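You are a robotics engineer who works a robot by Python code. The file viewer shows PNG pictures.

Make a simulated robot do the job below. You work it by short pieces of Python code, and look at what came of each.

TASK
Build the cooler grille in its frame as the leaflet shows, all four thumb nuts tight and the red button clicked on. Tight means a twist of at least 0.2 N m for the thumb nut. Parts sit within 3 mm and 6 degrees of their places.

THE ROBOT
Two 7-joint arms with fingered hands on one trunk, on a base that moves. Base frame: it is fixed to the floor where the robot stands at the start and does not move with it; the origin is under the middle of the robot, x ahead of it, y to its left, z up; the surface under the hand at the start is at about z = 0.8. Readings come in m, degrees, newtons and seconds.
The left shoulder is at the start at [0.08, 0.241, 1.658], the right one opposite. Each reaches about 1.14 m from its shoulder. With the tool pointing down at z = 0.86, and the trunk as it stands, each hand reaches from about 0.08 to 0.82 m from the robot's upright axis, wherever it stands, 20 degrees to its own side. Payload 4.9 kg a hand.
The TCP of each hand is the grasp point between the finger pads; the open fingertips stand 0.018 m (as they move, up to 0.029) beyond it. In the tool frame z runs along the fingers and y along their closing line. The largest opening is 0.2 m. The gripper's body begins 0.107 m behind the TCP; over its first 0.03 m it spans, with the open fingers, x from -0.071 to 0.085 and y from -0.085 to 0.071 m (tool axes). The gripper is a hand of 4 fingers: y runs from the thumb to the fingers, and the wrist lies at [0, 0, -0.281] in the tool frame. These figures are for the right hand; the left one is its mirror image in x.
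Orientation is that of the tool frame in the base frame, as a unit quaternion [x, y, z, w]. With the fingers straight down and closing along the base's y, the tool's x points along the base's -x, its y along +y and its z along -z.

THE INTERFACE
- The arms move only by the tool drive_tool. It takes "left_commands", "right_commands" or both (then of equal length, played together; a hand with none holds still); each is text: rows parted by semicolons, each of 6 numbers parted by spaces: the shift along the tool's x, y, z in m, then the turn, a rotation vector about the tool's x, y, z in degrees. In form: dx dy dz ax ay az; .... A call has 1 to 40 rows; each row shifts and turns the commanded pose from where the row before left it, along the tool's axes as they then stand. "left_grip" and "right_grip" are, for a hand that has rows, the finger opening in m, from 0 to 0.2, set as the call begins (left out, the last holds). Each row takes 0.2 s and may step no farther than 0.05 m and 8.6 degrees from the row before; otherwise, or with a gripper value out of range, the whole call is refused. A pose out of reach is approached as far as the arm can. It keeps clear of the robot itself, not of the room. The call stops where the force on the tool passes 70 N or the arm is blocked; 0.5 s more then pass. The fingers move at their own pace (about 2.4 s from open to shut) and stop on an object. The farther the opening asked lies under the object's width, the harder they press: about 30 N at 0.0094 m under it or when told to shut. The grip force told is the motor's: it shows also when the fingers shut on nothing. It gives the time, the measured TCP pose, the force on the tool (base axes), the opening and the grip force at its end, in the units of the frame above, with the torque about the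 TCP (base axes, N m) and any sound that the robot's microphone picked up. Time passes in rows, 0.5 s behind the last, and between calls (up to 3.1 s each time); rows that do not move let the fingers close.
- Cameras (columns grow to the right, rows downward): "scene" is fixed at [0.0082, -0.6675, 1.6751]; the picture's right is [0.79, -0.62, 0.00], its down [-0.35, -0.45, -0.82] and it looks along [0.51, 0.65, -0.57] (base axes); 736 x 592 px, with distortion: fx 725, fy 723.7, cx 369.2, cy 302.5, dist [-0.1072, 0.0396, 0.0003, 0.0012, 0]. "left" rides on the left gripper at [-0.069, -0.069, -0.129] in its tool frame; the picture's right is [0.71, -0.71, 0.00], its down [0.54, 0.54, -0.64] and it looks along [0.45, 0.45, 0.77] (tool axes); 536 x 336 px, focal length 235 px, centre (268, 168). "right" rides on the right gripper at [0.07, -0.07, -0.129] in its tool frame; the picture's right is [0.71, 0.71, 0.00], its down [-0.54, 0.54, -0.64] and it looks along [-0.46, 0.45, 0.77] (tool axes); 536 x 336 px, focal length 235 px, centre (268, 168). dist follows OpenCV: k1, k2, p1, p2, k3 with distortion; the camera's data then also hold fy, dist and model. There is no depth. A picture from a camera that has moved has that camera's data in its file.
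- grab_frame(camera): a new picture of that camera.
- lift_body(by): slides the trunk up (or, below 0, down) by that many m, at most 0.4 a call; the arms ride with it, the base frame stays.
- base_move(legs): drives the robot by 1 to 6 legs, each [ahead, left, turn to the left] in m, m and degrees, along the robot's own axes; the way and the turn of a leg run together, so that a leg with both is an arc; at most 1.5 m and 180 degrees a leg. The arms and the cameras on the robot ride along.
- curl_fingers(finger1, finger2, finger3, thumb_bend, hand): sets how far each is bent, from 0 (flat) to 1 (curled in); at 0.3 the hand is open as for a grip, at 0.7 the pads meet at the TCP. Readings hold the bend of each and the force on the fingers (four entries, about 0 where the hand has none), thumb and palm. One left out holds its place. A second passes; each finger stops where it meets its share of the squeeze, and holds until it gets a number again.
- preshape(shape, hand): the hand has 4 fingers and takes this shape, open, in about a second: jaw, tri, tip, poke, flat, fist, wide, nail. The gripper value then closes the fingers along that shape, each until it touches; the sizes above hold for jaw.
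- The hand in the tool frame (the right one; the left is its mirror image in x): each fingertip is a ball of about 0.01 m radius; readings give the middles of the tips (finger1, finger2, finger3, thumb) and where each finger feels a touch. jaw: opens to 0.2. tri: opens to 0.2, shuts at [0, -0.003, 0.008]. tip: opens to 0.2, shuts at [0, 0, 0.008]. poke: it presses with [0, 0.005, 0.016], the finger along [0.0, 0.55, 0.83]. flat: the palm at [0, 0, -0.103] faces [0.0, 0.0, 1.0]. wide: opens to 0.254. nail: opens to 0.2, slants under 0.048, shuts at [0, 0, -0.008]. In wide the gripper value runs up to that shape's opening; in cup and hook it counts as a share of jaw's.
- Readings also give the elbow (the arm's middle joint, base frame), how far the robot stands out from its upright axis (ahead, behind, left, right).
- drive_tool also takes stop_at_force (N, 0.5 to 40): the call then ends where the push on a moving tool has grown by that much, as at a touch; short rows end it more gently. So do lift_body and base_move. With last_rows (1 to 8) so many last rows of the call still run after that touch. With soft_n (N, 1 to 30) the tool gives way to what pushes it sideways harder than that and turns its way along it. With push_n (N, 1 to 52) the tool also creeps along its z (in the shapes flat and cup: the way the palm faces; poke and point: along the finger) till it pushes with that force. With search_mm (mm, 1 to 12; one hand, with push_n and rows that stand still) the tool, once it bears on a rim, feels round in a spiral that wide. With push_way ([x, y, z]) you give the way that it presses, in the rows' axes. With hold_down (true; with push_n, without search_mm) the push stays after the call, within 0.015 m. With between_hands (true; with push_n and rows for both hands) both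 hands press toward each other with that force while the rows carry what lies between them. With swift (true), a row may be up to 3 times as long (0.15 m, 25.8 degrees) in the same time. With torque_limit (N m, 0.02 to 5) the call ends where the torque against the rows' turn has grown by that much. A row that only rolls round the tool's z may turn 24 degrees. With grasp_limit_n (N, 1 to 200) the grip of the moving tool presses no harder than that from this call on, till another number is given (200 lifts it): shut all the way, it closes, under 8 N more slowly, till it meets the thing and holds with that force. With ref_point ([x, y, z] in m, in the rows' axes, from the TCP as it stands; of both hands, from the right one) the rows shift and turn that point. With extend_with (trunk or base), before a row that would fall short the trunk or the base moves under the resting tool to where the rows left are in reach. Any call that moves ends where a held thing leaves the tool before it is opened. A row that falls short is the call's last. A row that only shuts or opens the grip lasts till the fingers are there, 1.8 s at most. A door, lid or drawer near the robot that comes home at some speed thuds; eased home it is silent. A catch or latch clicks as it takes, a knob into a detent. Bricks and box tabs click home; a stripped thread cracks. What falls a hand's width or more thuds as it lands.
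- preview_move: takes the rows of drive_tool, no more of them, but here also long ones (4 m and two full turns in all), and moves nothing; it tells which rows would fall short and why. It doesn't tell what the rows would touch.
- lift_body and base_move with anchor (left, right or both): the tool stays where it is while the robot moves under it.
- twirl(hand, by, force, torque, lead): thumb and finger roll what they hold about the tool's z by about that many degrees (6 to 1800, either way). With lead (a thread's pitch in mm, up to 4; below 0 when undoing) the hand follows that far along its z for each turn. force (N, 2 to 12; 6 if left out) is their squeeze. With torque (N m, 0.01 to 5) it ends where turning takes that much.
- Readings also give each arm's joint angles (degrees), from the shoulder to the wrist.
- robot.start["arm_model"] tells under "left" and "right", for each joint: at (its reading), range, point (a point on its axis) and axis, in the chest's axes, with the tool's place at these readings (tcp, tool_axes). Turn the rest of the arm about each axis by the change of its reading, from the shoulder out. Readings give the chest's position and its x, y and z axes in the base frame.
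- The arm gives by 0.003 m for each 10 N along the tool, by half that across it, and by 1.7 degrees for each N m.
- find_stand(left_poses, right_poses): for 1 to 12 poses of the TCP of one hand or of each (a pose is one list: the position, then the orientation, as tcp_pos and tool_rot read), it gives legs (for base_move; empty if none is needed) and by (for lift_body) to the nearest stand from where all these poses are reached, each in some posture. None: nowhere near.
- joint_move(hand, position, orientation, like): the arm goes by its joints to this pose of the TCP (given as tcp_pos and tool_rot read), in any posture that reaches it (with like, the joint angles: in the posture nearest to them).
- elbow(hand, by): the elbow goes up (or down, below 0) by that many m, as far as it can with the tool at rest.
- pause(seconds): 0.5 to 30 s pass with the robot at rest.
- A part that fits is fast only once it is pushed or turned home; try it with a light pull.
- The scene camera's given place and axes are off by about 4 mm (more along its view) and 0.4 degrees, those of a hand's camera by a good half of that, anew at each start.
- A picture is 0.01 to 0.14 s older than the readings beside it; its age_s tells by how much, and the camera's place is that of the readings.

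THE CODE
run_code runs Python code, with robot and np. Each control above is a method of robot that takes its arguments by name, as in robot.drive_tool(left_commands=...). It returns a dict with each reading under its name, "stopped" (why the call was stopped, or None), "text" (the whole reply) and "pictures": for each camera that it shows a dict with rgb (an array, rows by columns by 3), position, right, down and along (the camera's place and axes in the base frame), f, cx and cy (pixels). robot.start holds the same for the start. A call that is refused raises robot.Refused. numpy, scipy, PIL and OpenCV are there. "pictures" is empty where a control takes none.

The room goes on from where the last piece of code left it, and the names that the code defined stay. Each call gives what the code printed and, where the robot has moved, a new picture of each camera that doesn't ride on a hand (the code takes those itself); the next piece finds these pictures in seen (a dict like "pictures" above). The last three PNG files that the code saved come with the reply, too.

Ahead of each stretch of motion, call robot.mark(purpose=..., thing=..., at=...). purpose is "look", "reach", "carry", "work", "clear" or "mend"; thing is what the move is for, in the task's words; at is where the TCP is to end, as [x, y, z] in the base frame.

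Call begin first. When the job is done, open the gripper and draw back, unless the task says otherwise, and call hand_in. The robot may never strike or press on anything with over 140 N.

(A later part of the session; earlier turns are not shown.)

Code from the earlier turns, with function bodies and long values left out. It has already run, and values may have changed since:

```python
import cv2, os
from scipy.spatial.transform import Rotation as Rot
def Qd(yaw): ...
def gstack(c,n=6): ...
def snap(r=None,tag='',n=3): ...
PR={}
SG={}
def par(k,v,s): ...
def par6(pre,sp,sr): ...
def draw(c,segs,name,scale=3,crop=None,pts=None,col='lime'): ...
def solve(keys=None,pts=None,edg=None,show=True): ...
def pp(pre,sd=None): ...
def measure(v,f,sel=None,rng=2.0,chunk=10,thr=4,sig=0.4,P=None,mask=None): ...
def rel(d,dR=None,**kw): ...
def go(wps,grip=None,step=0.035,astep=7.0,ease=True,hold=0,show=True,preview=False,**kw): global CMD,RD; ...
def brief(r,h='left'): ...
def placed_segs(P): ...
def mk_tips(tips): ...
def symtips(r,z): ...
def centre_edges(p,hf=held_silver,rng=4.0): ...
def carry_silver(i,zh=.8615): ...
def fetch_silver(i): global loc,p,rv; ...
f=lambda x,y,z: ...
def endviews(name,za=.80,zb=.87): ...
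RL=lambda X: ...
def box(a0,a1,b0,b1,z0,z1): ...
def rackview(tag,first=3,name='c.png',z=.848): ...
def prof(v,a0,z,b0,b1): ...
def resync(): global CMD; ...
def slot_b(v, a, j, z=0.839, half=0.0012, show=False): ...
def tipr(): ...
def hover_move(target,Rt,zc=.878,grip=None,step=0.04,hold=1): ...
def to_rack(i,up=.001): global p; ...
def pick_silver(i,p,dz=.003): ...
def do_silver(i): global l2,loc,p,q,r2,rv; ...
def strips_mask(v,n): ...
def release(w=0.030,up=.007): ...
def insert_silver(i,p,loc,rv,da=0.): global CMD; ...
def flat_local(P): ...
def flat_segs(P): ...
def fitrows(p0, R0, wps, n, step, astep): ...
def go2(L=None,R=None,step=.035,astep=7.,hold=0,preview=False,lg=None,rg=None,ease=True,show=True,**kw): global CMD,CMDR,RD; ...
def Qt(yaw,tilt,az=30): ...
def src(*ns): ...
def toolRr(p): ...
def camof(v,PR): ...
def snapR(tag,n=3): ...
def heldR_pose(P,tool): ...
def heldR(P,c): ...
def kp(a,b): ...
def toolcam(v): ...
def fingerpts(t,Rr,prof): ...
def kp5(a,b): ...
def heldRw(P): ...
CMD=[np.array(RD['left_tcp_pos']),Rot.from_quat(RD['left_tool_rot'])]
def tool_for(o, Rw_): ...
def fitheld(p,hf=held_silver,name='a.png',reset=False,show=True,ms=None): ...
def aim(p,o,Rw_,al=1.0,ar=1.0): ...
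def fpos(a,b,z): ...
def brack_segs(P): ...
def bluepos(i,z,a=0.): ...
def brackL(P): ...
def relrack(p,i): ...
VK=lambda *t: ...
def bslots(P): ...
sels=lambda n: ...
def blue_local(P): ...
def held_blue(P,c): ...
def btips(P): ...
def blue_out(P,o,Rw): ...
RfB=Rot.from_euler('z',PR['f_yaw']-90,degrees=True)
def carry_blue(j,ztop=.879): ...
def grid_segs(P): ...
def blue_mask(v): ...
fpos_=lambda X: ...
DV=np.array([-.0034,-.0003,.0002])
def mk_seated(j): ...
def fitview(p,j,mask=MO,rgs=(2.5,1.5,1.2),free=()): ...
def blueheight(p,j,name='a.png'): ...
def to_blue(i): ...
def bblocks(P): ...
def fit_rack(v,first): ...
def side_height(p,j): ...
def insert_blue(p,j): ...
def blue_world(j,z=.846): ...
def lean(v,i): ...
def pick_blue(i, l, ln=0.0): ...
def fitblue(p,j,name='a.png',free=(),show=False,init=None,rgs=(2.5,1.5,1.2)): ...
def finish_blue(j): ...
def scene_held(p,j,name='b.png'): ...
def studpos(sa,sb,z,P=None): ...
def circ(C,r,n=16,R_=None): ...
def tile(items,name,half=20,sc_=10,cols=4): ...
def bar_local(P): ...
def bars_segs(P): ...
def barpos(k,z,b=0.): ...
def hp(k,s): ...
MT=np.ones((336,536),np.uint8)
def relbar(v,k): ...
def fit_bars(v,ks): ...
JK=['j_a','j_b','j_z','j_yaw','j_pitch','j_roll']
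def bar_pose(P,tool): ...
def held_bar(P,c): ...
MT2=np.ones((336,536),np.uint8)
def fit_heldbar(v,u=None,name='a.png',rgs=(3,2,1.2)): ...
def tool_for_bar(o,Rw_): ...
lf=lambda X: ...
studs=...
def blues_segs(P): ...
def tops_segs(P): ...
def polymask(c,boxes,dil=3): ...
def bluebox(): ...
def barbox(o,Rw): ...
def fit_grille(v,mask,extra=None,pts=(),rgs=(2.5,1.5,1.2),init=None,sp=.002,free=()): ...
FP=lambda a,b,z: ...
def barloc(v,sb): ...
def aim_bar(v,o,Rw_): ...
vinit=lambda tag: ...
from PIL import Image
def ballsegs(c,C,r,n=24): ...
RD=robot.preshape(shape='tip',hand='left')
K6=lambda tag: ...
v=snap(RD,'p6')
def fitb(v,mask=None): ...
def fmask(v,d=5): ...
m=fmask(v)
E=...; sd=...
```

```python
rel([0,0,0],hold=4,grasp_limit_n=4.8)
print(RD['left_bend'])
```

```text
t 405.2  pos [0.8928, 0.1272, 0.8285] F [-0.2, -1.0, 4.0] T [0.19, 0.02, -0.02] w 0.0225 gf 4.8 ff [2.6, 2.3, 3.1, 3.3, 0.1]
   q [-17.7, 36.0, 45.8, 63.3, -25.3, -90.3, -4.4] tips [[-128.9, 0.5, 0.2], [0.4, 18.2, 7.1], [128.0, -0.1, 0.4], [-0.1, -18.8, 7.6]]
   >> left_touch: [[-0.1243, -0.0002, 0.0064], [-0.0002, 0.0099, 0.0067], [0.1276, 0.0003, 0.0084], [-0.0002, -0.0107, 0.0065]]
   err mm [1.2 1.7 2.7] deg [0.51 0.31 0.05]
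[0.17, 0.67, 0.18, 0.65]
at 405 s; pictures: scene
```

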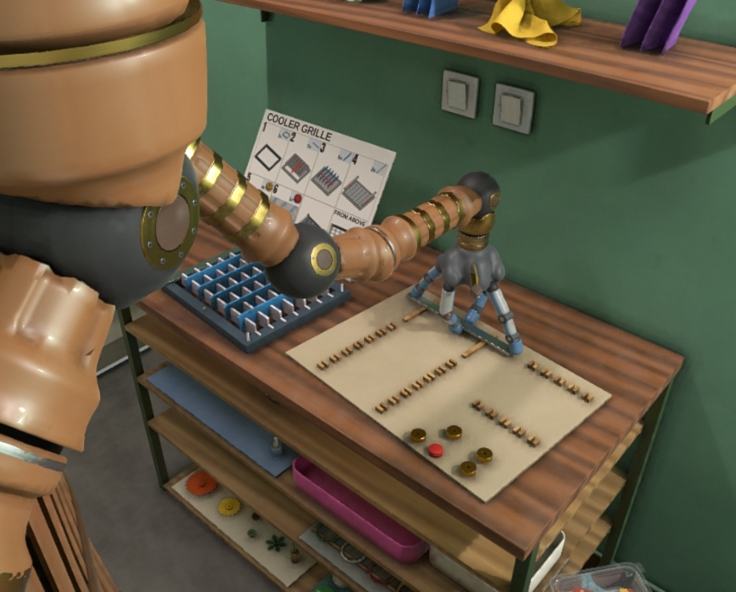

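```python
rel([0,0,0],hold=3,grasp_limit_n=13)
print(RD['left_bend'])
```

```text
t 406.3  pos [0.8928, 0.1271, 0.8285] F [-1.1, -0.7, 5.6] T [0.17, 0.03, -0.02] w 0.022 gf 12.5 ff [3.7, 8.9, 3.8, 10.0, 0.0]
   q [-17.7, 36.0, 45.8, 63.3, -25.4, -90.3, -4.3] tips [[-128.9, 0.5, 0.2], [0.7, 17.4, 6.4], [128.0, -0.1, 0.4], [0.4, -18.3, 6.6]]
   >> left_touch: [[-0.1243, 0.0007, 0.0057], [0.0001, 0.0104, 0.0074], [0.1286, -0.0005, 0.008], [0.0001, -0.0111, 0.0068]]
   err mm [1.2 1.6 2.7] deg [0.51 0.31 0.05]
[0.17, 0.68, 0.18, 0.65]
at 406 s; pictures: scene
```

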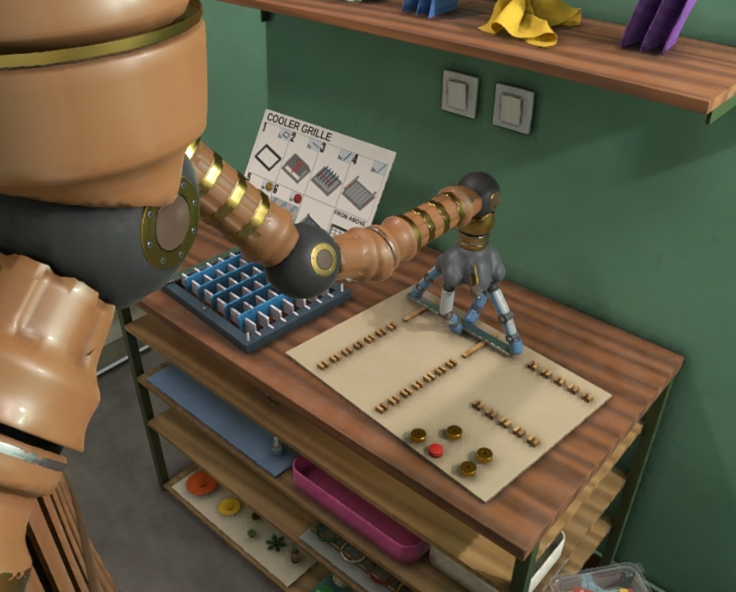

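```python
robot.mark(purpose='carry',thing='second flat bar',at=list(fpos(0,-PR['t_b'],0.86).round(3)))
rel([0,0,0.011],step=.002,ease=False,grip=0.012,grasp_limit_n=16)
print(RD['left_bend'])
v=snap(RD,'p7');Image.fromarray(v['rgb']).resize((1608,1008),Image.LANCZOS).save('a.png')
```

```text
t 407.8  pos [0.8909, 0.1257, 0.8381] F [-0.1, -0.2, -1.5] T [-0.01, -0.01, 0.03] w 0.0194 gf 16.2 ff [1.3, 7.3, 1.2, 8.0, 0.0]
   q [-18.0, 35.9, 45.8, 65.0, -24.9, -91.7, -4.7] tips [[-121.0, 0.8, 4.0], [-0.5, 9.9, 3.5], [117.7, 0.1, 5.3], [0.3, -13.2, 5.5]]
   >> left_touch: [[-0.1202, 0.001, 0.0128], [-0.0028, 0.0072, 0.0143], [0.1177, 0.0001, 0.0136], [-0.0002, -0.0131, 0.0152]]
   err mm [-0.7  0.2  1.3] deg [0.02 0.29 0.05]
[0.22, 0.71, 0.24, 0.66]
at 408 s; pictures: scene, a.png
```

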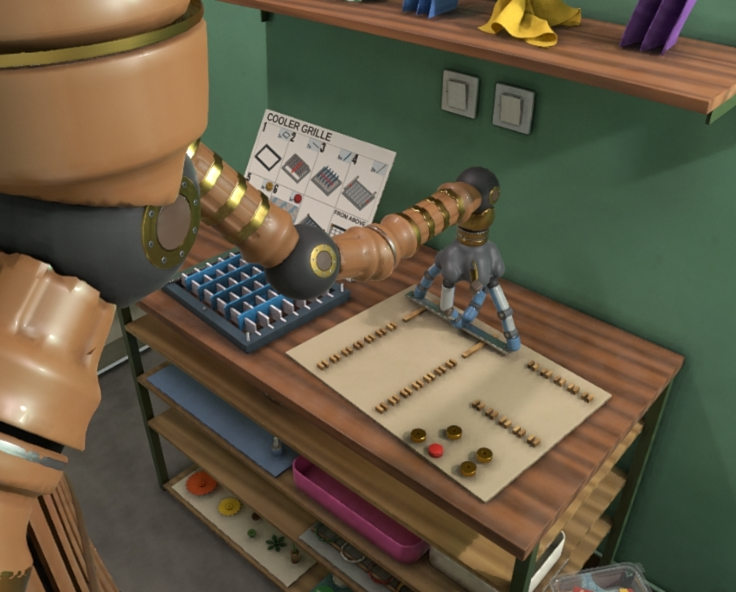

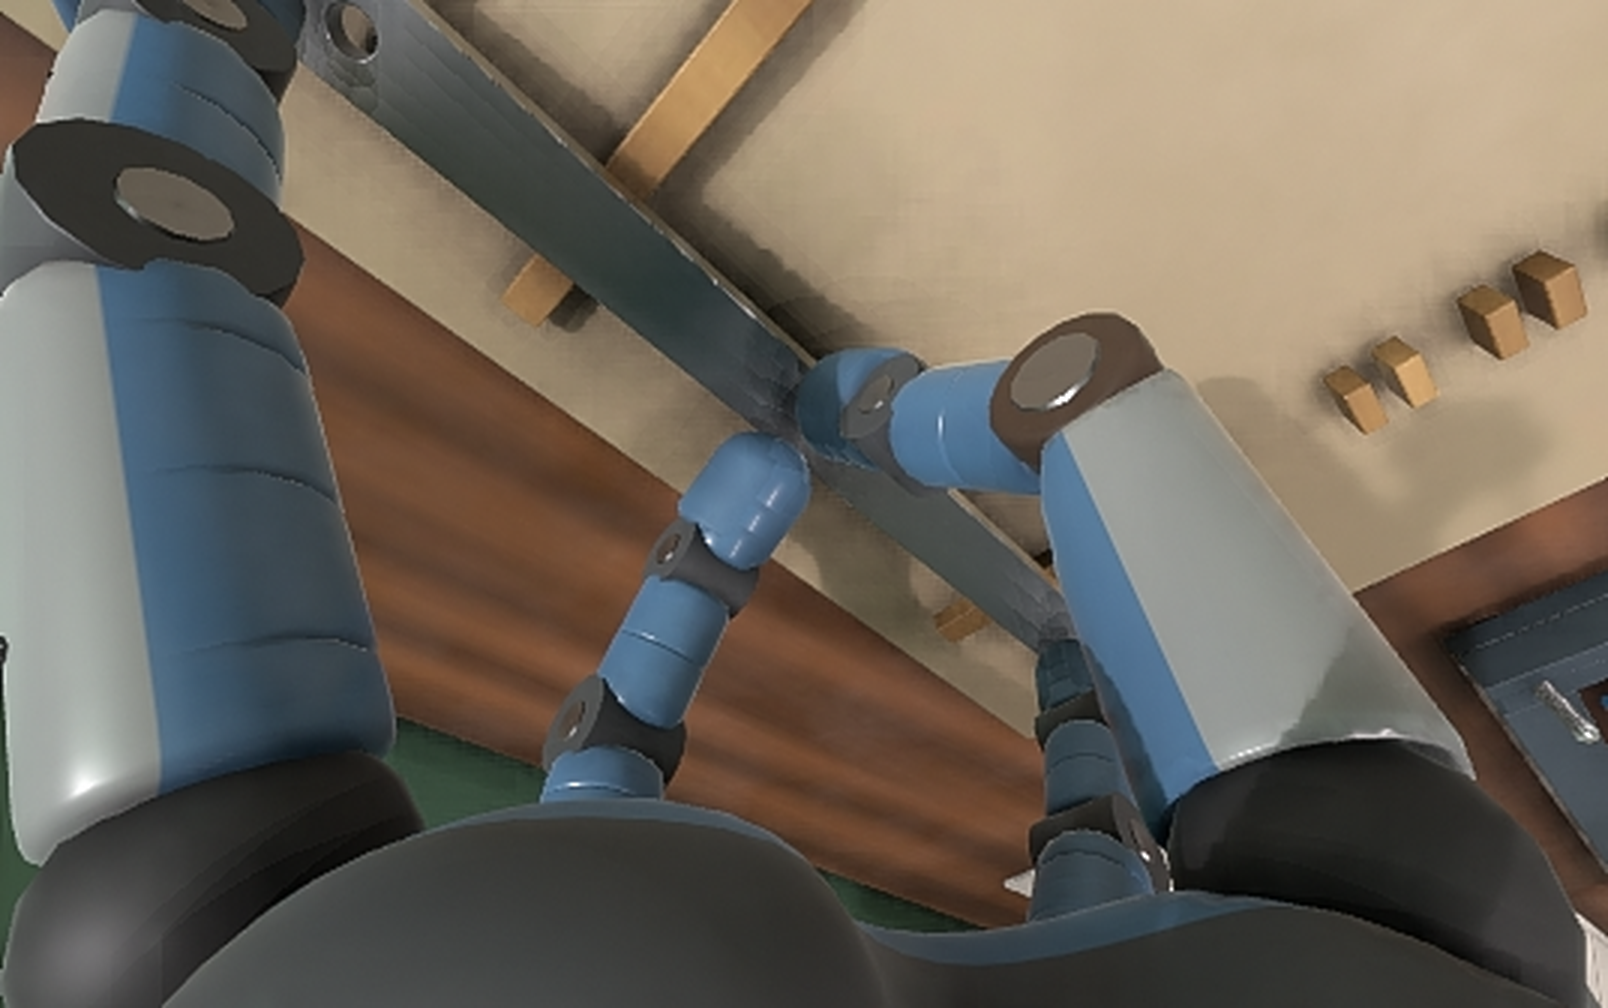

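```python
RD=robot.pause(seconds=2.0);brief(RD);print(RD['left_bend'])
v0=v;v=snap(RD,'p8')
d=np.abs(v['rgb'].astype(int)-v0['rgb'].astype(int)).sum(2);Image.fromarray(np.clip(d*3,0,255).astype(np.uint8)).resize((1072,672)).save('a.png')
Image.fromarray(v['rgb']).crop((200,90,340,200)).resize((1400,1100),Image.BICUBIC).save('b.png')
sc=gstack('scene',4);Image.fromarray(sc['rgb']).crop((400,260,550,370)).resize((1350,990),Image.BICUBIC).save('c.png')
```

```text
t 409.8  pos [0.8913, 0.1258, 0.8381] F [0.2, -0.7, -0.3] T [-0.06, 0.0, -0.01] w 0.0194 gf 16.5 ff [1.7, 7.3, 1.5, 7.7, 0.1]
   q [-18.0, 35.9, 45.8, 65.0, -24.9, -91.7, -4.7] tips [[-118.4, -0.9, 4.0], [-0.5, 9.9, 3.5], [117.7, 0.1, 5.3], [0.3, -13.2, 5.5]]
   >> left_touch: [[-0.1178, 0.0002, 0.0131], [-0.0037, 0.0065, 0.0139], [0.1184, -0.0004, 0.0138], [-0.0004, -0.0133, 0.0149]]
[0.24, 0.71, 0.25, 0.66]
at 410 s; pictures: scene, a.png, b.png, c.png
```

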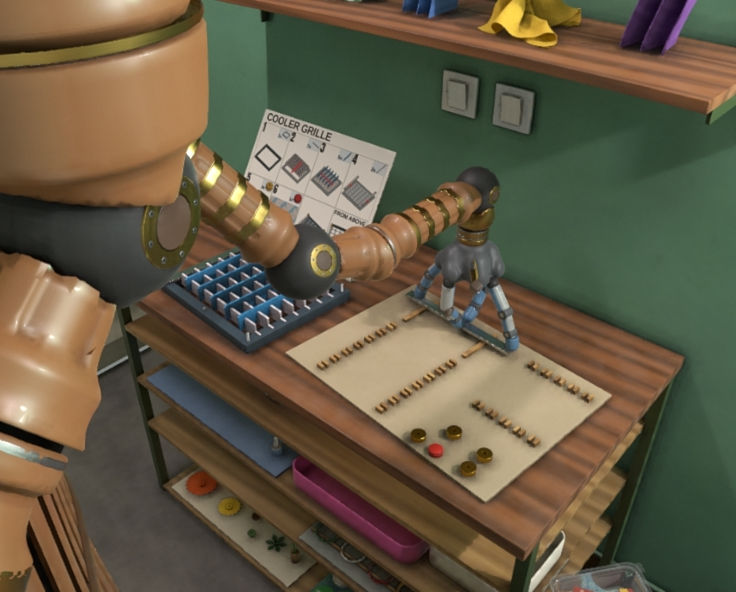

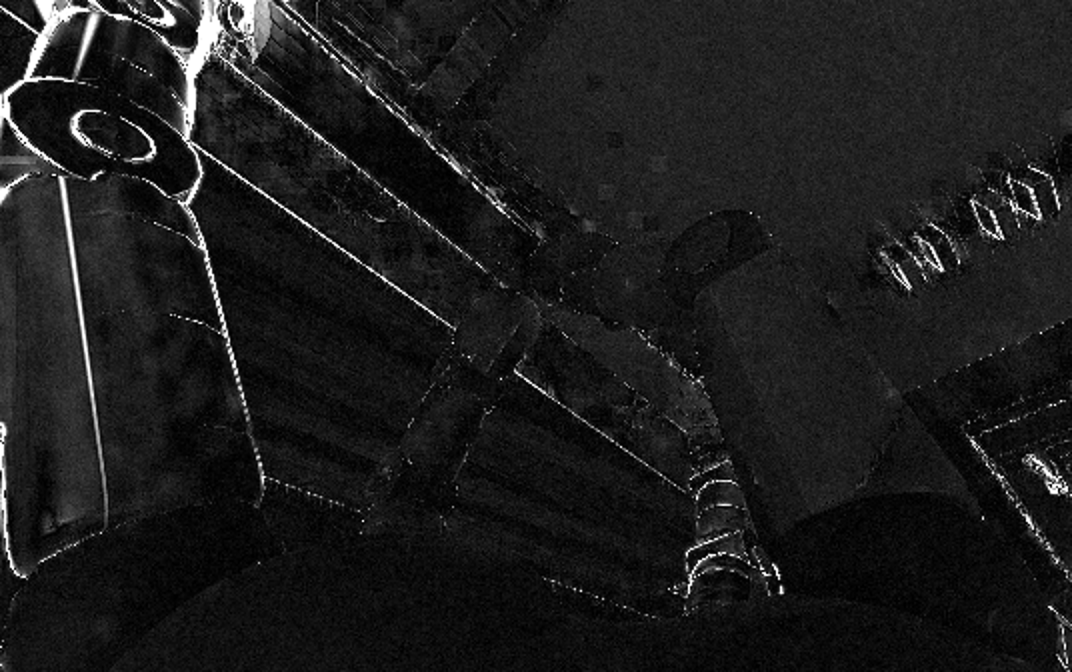

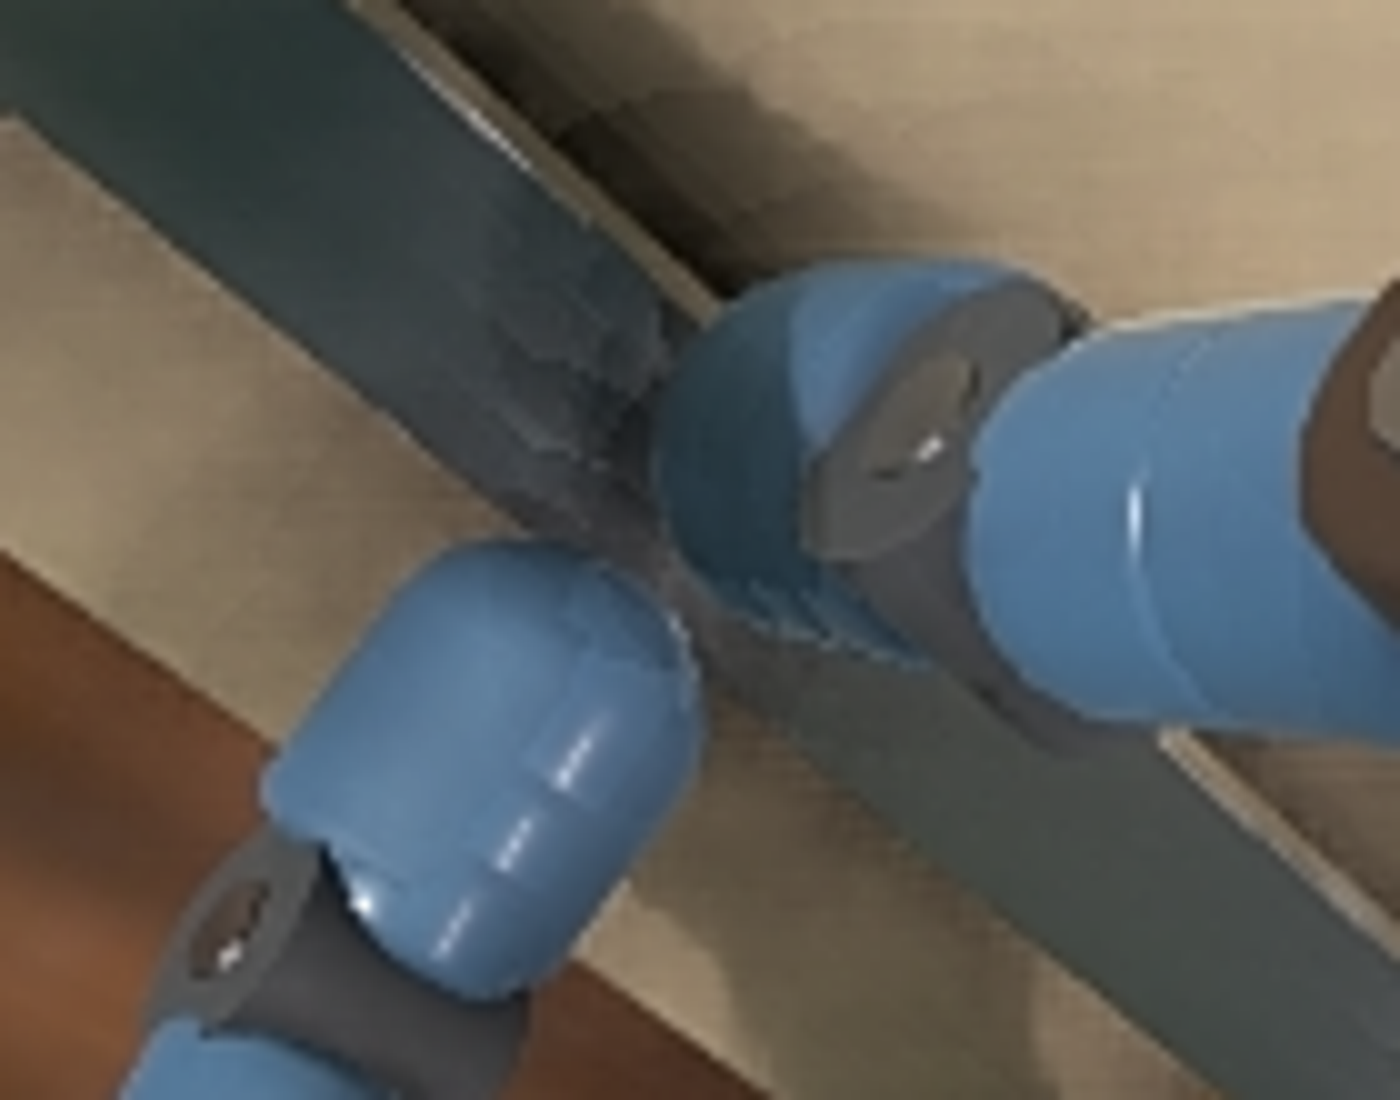

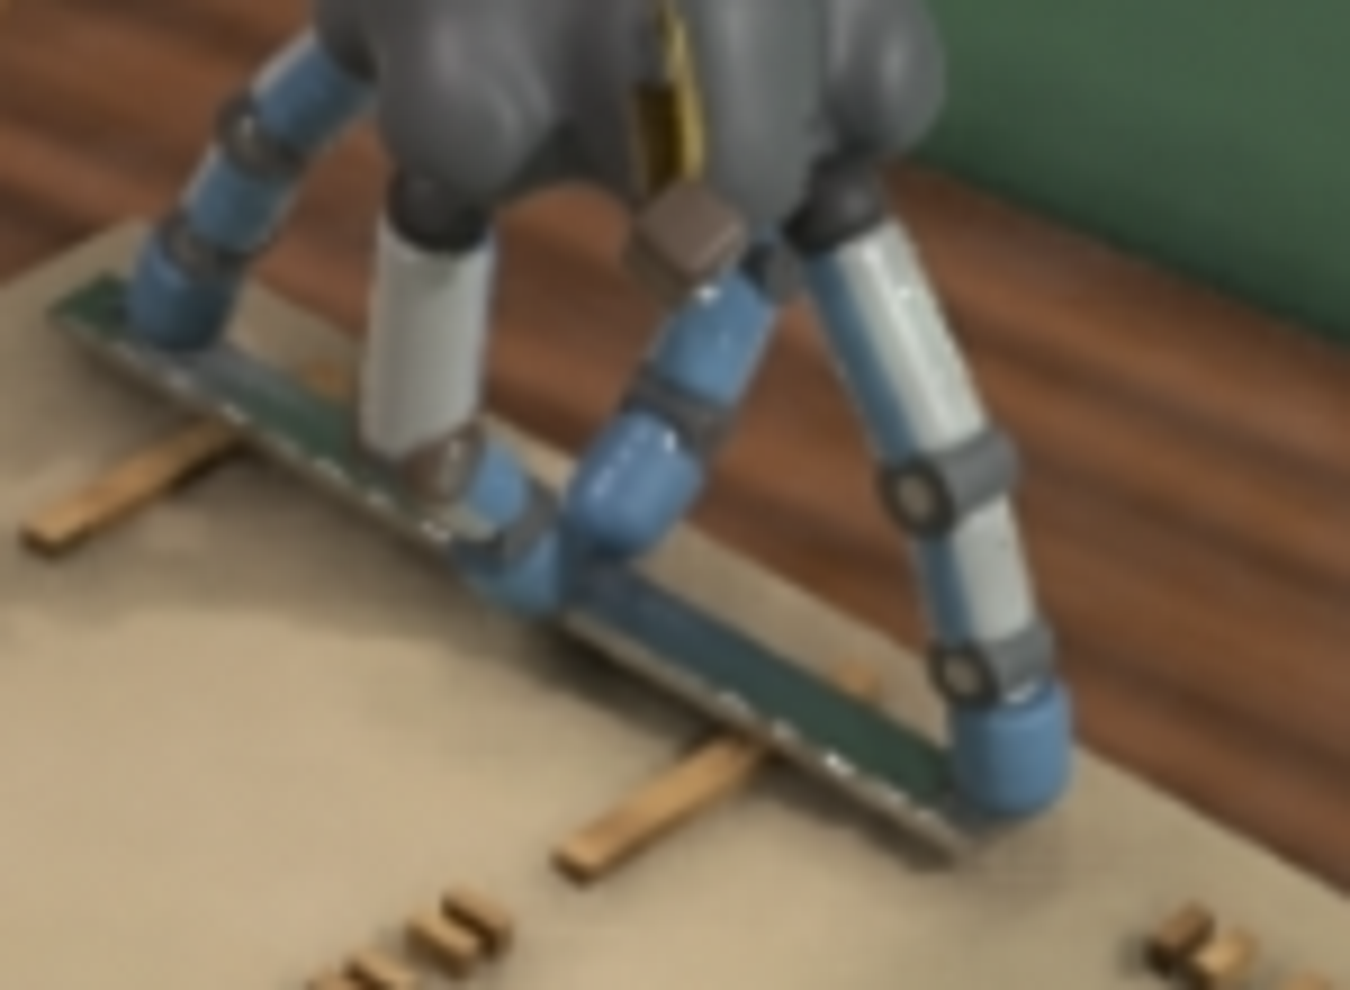

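```python
for i in range(2):
    RD=robot.pause(seconds=2.0);brief(RD);print(RD['left_bend'])
v0=v;v=snap(RD,'p9')
d=np.abs(v['rgb'].astype(int)-v0['rgb'].astype(int)).sum(2);Image.fromarray(np.clip(d*3,0,255).astype(np.uint8)).resize((1072,672)).save('a.png')
```

```text
t 411.8  pos [0.8913, 0.1258, 0.8381] F [0.4, -0.6, -1.2] T [0.03, 0.01, 0.01] w 0.0194 gf 15.8 ff [1.7, 7.3, 1.6, 7.7, 0.0]
   q [-18.0, 35.9, 45.8, 65.0, -24.9, -91.7, -4.7] tips [[-118.4, -0.9, 4.0], [-0.5, 9.9, 3.5], [117.7, 0.1, 5.3], [0.3, -13.2, 5.5]]
   >> left_touch: [[-0.1173, 0.0008, 0.0135], [-0.002, 0.0066, 0.0142], [0.1178, -0.0015, 0.0144], [-0.0011, -0.0134, 0.0142]]
[0.24, 0.71, 0.25, 0.66]
t 413.8  pos [0.8913, 0.1258, 0.838] F [0.2, -0.6, -1.3] T [0.02, 0.02, -0.02] w 0.0194 gf 15.9 ff [1.6, 7.3, 1.6, 7.8, 0.1]
   q [-18.0, 35.9, 45.8, 65.0, -24.9, -91.7, -4.7] tips [[-118.4, -0.9, 4.0], [-0.5, 9.9, 3.5], [117.7, 0.1, 5.3], [0.3, -13.2, 5.5]]
   >> left_touch: [[-0.1178, -0.0001, 0.0127], [-0.0024, 0.0066, 0.0145], [0.1183, 0.0005, 0.0144], [-0.0004, -0.0135, 0.0147]]
[0.24, 0.71, 0.25, 0.66]
at 414 s; pictures: scene, a.png
```

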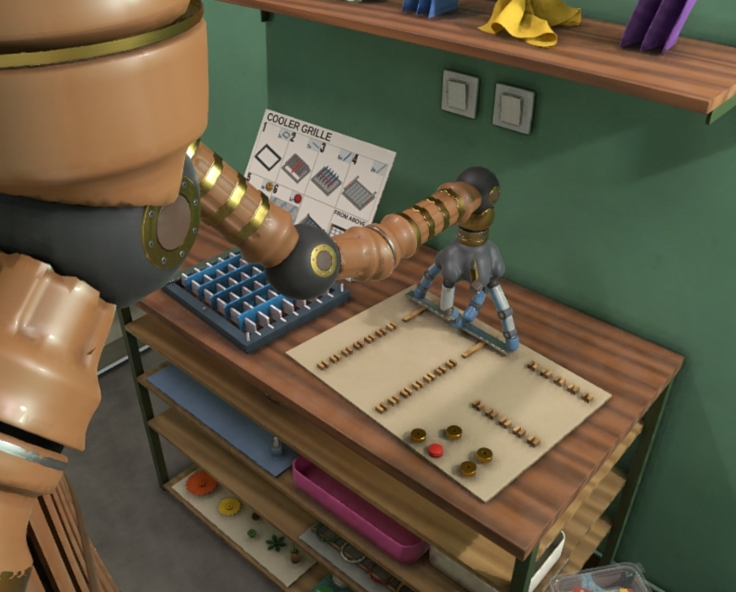

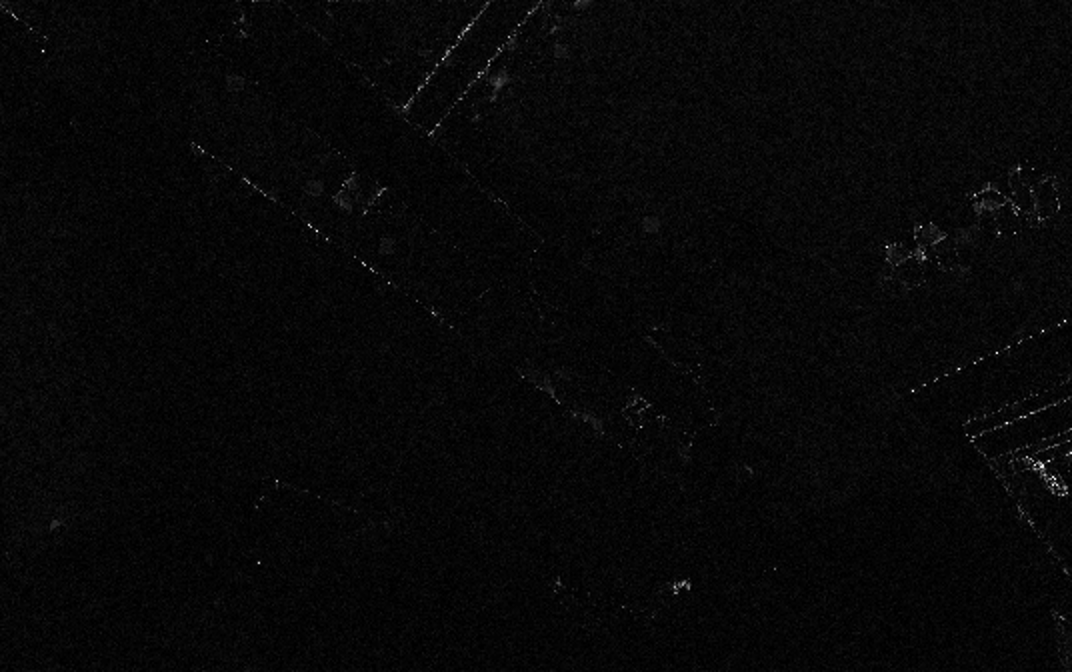

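```python
print(JK,[ (k,SG[k]) for k in JK])
from PIL import ImageDraw
def pmask(polys,s=3):
    I=Image.new('L',(536*s,336*s),1);d=ImageDraw.Draw(I)
    for p in polys: d.polygon(p,fill=0)
    return np.array(I.resize((536,336),Image.NEAREST))
MT3=pmask([[(0,0),(335,0),(330,70),(305,110),(315,280),(380,560),(410,760),(440,800),(530,790),(535,700),(590,660),(640,540),(670,480),(730,420),(790,420),(785,380),(830,335),(920,340),(1000,345),(1060,305),(1130,305),(1180,360),(1480,740),(1608,900),(1608,1008),(0,1008)]])
MT3|=1-pmask([[(700,660),(820,520),(860,500),(1020,620),(1020,800),(1000,900),(860,850),(700,780)]])
par('j_a',-.002,.004);par('j_b',.015,.003);par('j_z',-.0135,.0007);par('j_roll',0,3);par('j_pitch',0,1);par('j_yaw',0,1.5)
for k,x in(('j_a',-.002),('j_b',.015),('j_z',-.0135),('j_roll',0),('j_pitch',0),('j_yaw',0)):PR[k]=x
par6('vp9_',.001,.1);c=camof(v,PR);draw(c,held_bar(PR,c)[1],'a.png',4,(70,0,390,260))
Image.fromarray(v['rgb']*MT3[...,None]).resize((1072,672)).save('b.png')
```

```text
['j_a', 'j_b', 'j_z', 'j_yaw', 'j_pitch', 'j_roll'] [('j_a', (np.float64(0.004989671920472506), 0.0006)), ('j_b', (np.float64(0.01666123615772035), 0.0005)), ('j_z', (np.float64(-0.0077406611443319295), 0.001)), ('j_yaw', (np.float64(-0.03763783863093517), 0.5)), ('j_pitch', (np.float64(1.2312700102418548), 1.0)), ('j_roll', (np.float64(6.181811185733382), 1.5))]
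at 414 s; pictures: a.png, b.png
```

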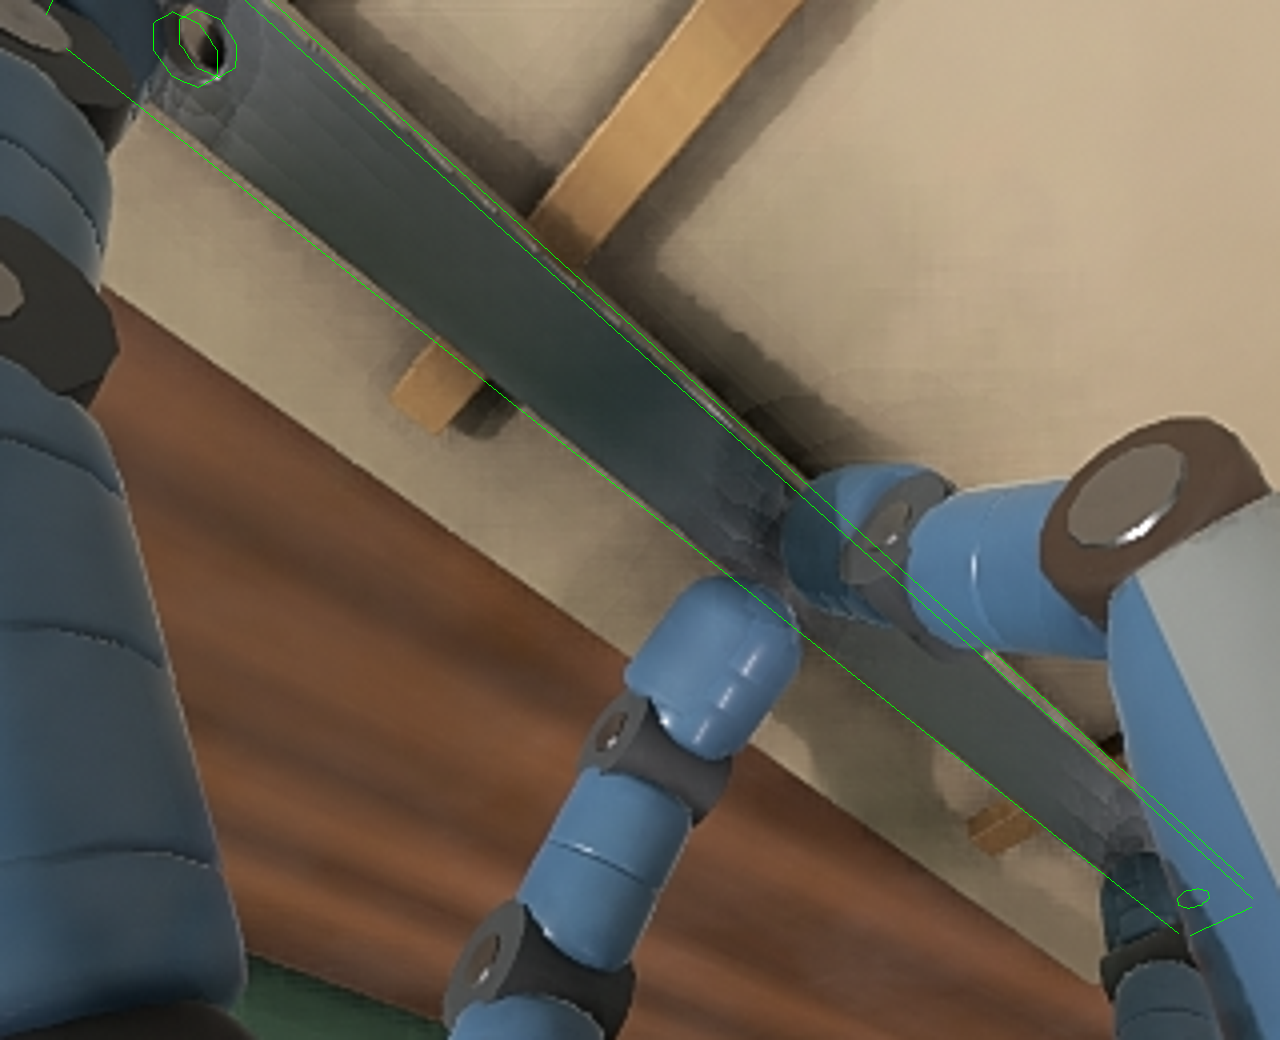

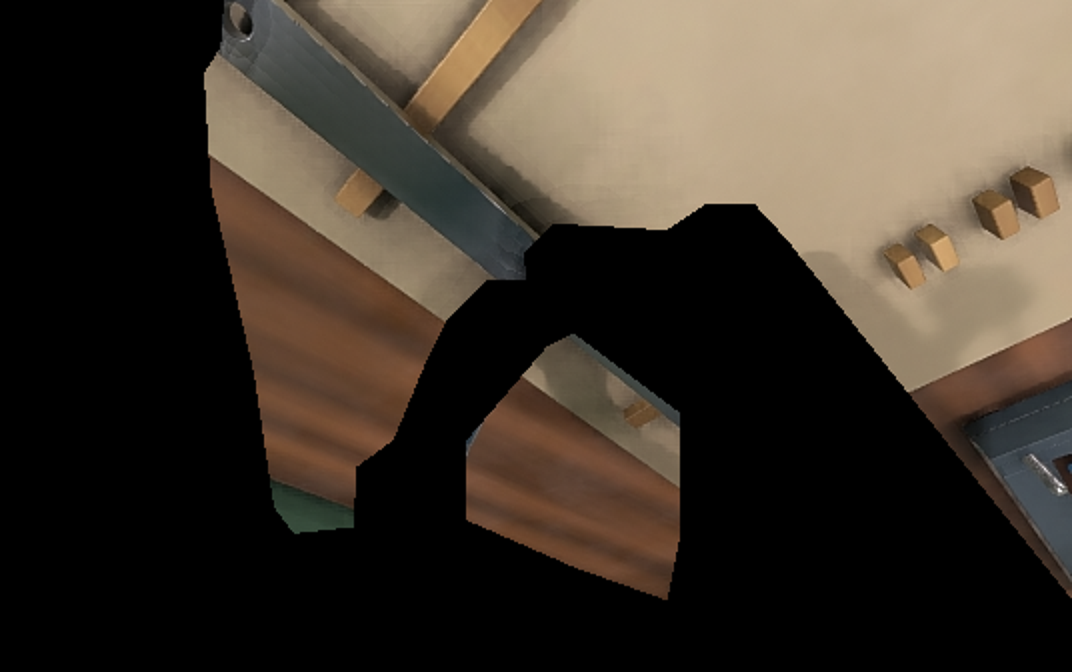

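```python
MT3|=1-pmask([[(820,470),(900,510),(950,500),(1030,505),(1050,600),(1030,630),(820,520)]])
MT2_old=MT2;MT2=MT3
E=fit_heldbar(v,rgs=(3,2,1.2,1.2))
zb=0.858
T,R_=tool_for_bar(fpos(0,-PR['t_b'],zb),RfB);print(T,R_.as_euler('xyz',degrees=True),(R_*Qd(-174).inv()).as_rotvec(degrees=True))
wps=[(CMD[0]+[0,0,.018],CMD[1]),(np.array([0.87,0.14,0.877]),Qd(-90)),(np.array([0.74,0.255,0.880]),Qd(-135)),(T+[0.012,-0.012,0.006],Rot.from_rotvec([0,0,5],degrees=True)*R_),(T,R_)]
for w in wps:
    o,Rw=bar_pose(PR,w);print([ (o+Rw.apply([0,s*.1376,-.006])).round(3) for s in(-1,1)],lf(o+Rw.apply([0,.1376,0])))
go(wps,preview=True,step=.022,astep=5)
```

```text
j_a=-0.0023(0.0003)  j_b=0.0153(0.0003)  j_z=-0.0136(0.0007)  j_yaw=-0.5763(0.2304)  j_pitch=-0.2511(0.4892)  j_roll=1.4098(0.8083)
[0.62870739 0.35111307 0.87155987] [178.58773305  -0.23686016   6.5203494 ] [-1.37802155 -0.38943534  0.51740317]
[array([0.898, 0.003, 0.836]), array([0.878, 0.278, 0.835])] 0.022
[array([0.866, 0.018, 0.858]), array([0.869, 0.293, 0.857])] 0.004
[array([0.651, 0.171, 0.861]), array([0.847, 0.364, 0.86 ])] -0.006
[array([0.52 , 0.318, 0.858]), array([0.79 , 0.37 , 0.858])] -0.06
[array([0.507, 0.341, 0.852]), array([0.781, 0.369, 0.852])] -0.066
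every row is in reach
left fingertips at the last pose, as now bent (base frame): [[0.512, 0.339, 0.867], [0.63, 0.342, 0.868], [0.747, 0.366, 0.868], [0.628, 0.365, 0.867]]
at 414 s; pictures: scene, a.png
```

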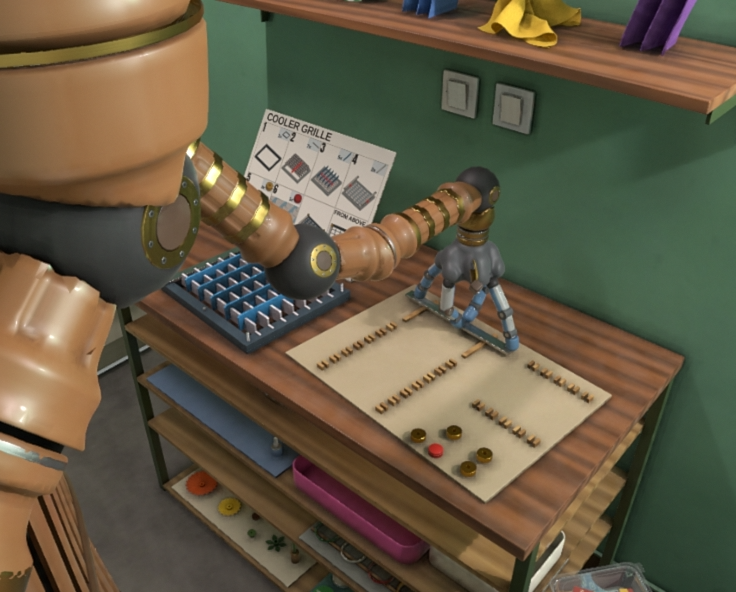

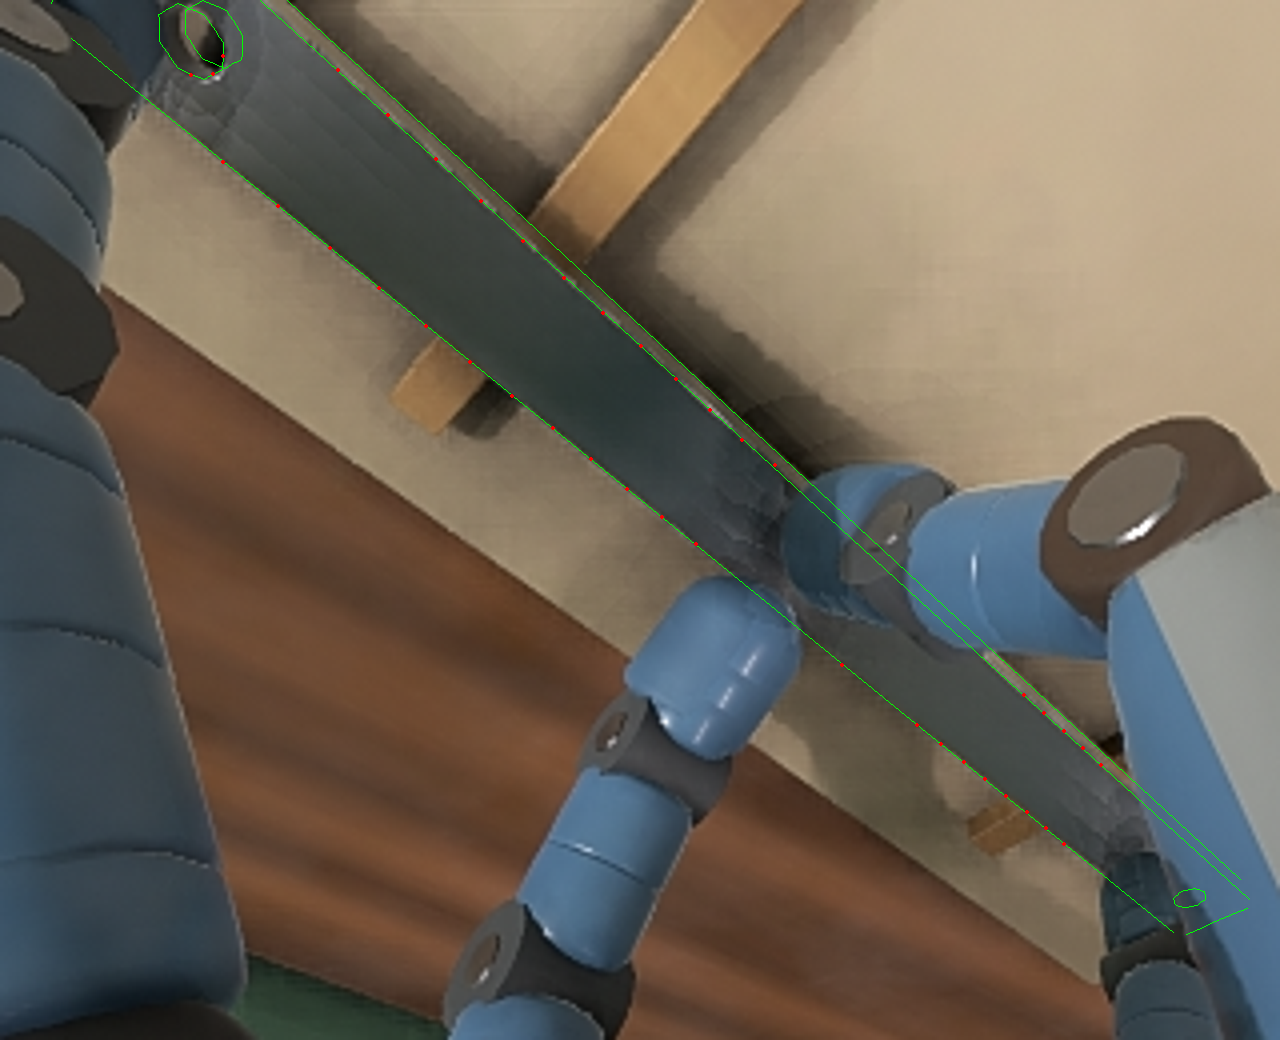

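```python
robot.mark(purpose='carry',thing='second flat bar',at=list(T.round(3)))
go(wps,step=.02,astep=4.5)
v=snap(RD,'p10');par6('vp10_',.002,.25)
print(vinit('n15'),DV)
Image.fromarray(v['rgb']).resize((1608,1008),Image.LANCZOS).save('a.png')
```

```text
t 418.9  pos [0.6301, 0.3519, 0.8728] F [-0.7, -0.7, -1.3] T [0.0, 0.02, 0.01] w 0.0194 gf 15.8 ff [1.3, 7.3, 1.1, 7.4, 0.0]
   q [-8.4, -0.4, 42.8, 111.4, 1.6, -111.3, -104.3] tips [[-118.4, -0.9, 4.0], [0.1, 9.9, 3.7], [117.7, 0.1, 5.3], [0.3, -13.2, 5.5]]
   >> left_touch: [[-0.1183, 0.0003, 0.0122], [-0.0038, 0.0068, 0.0135], [0.1178, 0.0003, 0.0133], [-0.0011, -0.0121, 0.0156]]
   err mm [1.4 0.8 1.2] deg [0.35 0.22 0.13]
[np.float64(-0.0030023188515713685), np.float64(0.0008140650491120767), np.float64(-0.0010303262892954956), np.float64(0.07624546811369058), np.float64(-0.21063138707088547), np.float64(0.052840490194764306)] [-0.0034 -0.0003  0.0002]
at 419 s; pictures: scene, a.png
```

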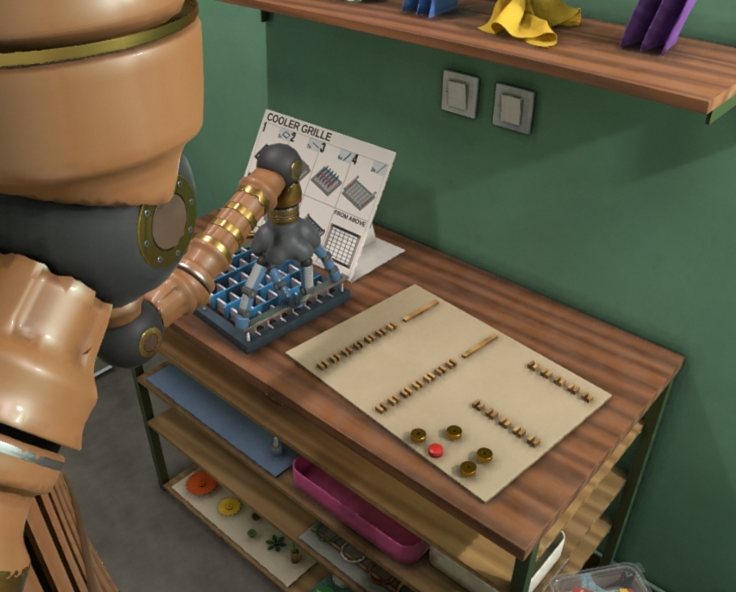

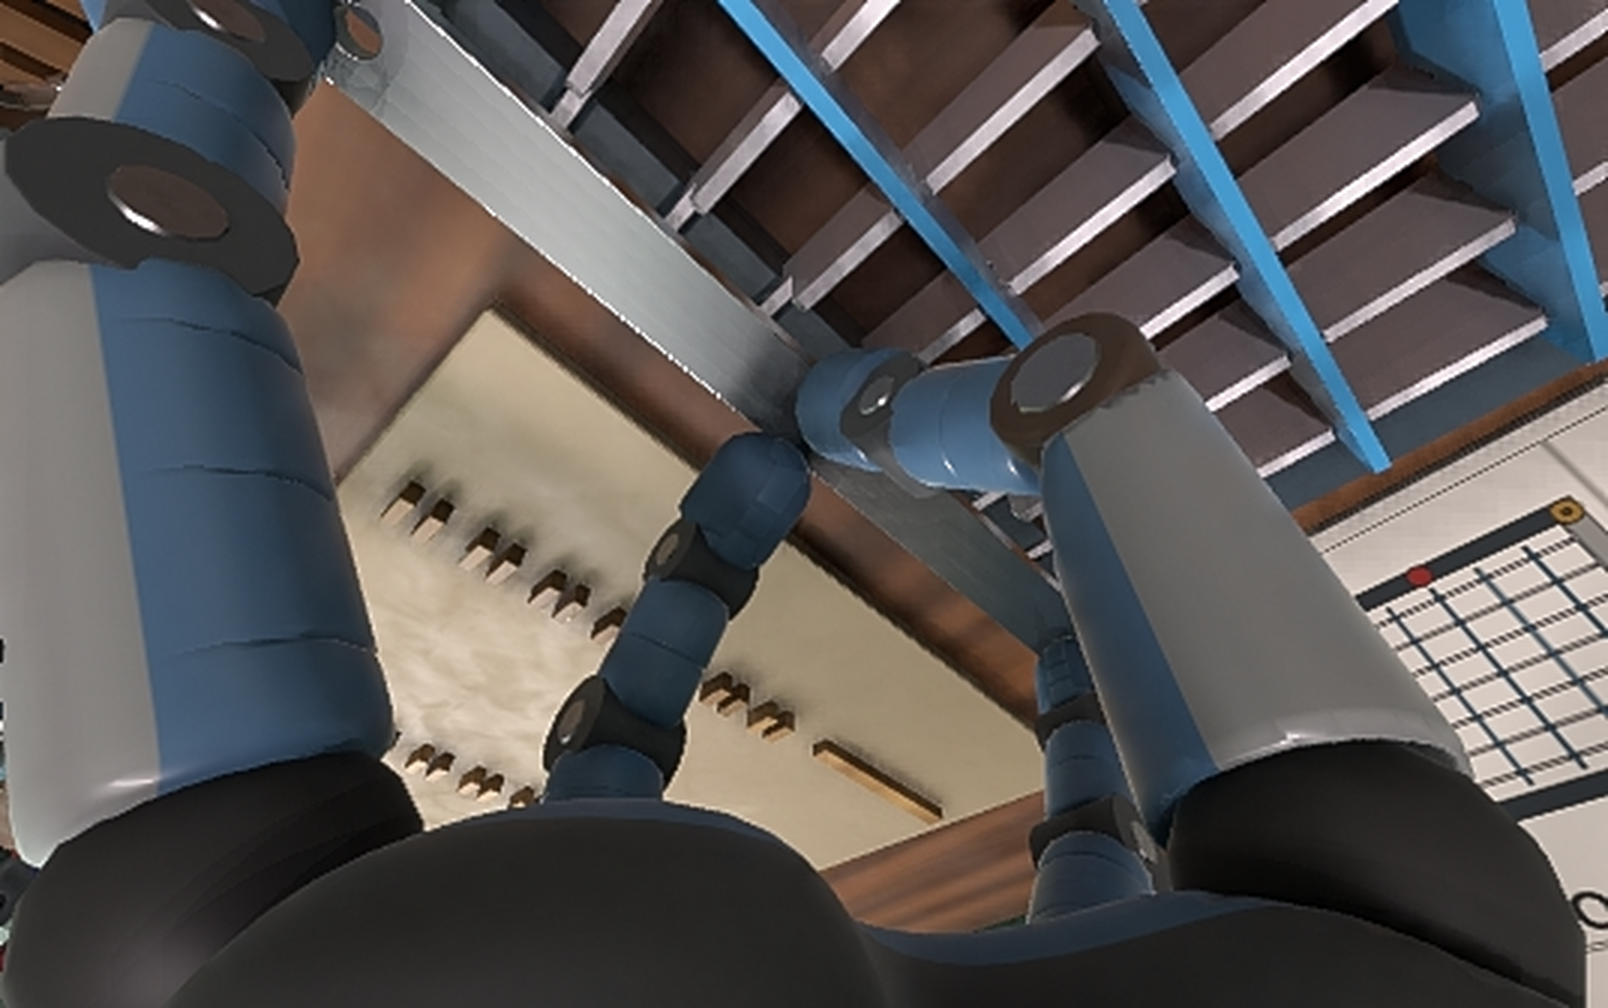

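```python
for k in JK: par(k,PR[k],{'j_a':.001,'j_b':.001,'j_z':.0005,'j_yaw':.6,'j_pitch':.2,'j_roll':1.5}[k])
E=fit_heldbar(v,rgs=(2,1.2,1.2),name='b.png')
E=fit_grille(v,MT3,lambda c:barbox(*bar_pose(PR,c['tool'])),init=vinit('n15'),rgs=(5,3,1.5,1.2))
barloc(v,-1);c=camof(v,PR)
draw(c,np.concatenate([blues_segs(PR)[1] if not getattr(blues_segs,'percam',0) else blues_segs(PR,c)[1],tops_segs(PR)[1] if not getattr(tops_segs,'percam',0) else tops_segs(PR,c)[1],studs(PR)[1] if False else np.zeros((0,2,3))]),'a.png',3,None,np.concatenate([e[4] for e in E]))
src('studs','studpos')
sc=gstack('scene',4);Image.fromarray(sc['rgb']).crop((220,250,370,360)).resize((1350,990),Image.BICUBIC).save('c.png')
```

```text
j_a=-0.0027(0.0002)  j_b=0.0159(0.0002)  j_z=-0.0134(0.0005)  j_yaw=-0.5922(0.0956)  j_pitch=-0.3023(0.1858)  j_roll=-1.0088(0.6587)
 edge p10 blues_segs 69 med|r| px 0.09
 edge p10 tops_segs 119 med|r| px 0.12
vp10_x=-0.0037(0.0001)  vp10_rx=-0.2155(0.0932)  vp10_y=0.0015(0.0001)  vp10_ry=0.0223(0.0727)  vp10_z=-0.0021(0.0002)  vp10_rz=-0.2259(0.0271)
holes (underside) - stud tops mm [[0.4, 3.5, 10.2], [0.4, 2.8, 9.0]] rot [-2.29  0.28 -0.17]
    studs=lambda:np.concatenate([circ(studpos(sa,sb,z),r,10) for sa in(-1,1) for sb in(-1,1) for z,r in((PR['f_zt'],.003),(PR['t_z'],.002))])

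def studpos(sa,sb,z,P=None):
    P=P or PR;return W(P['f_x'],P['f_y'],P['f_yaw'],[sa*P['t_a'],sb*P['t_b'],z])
at 419 s; pictures: b.png, a.png, c.png
```

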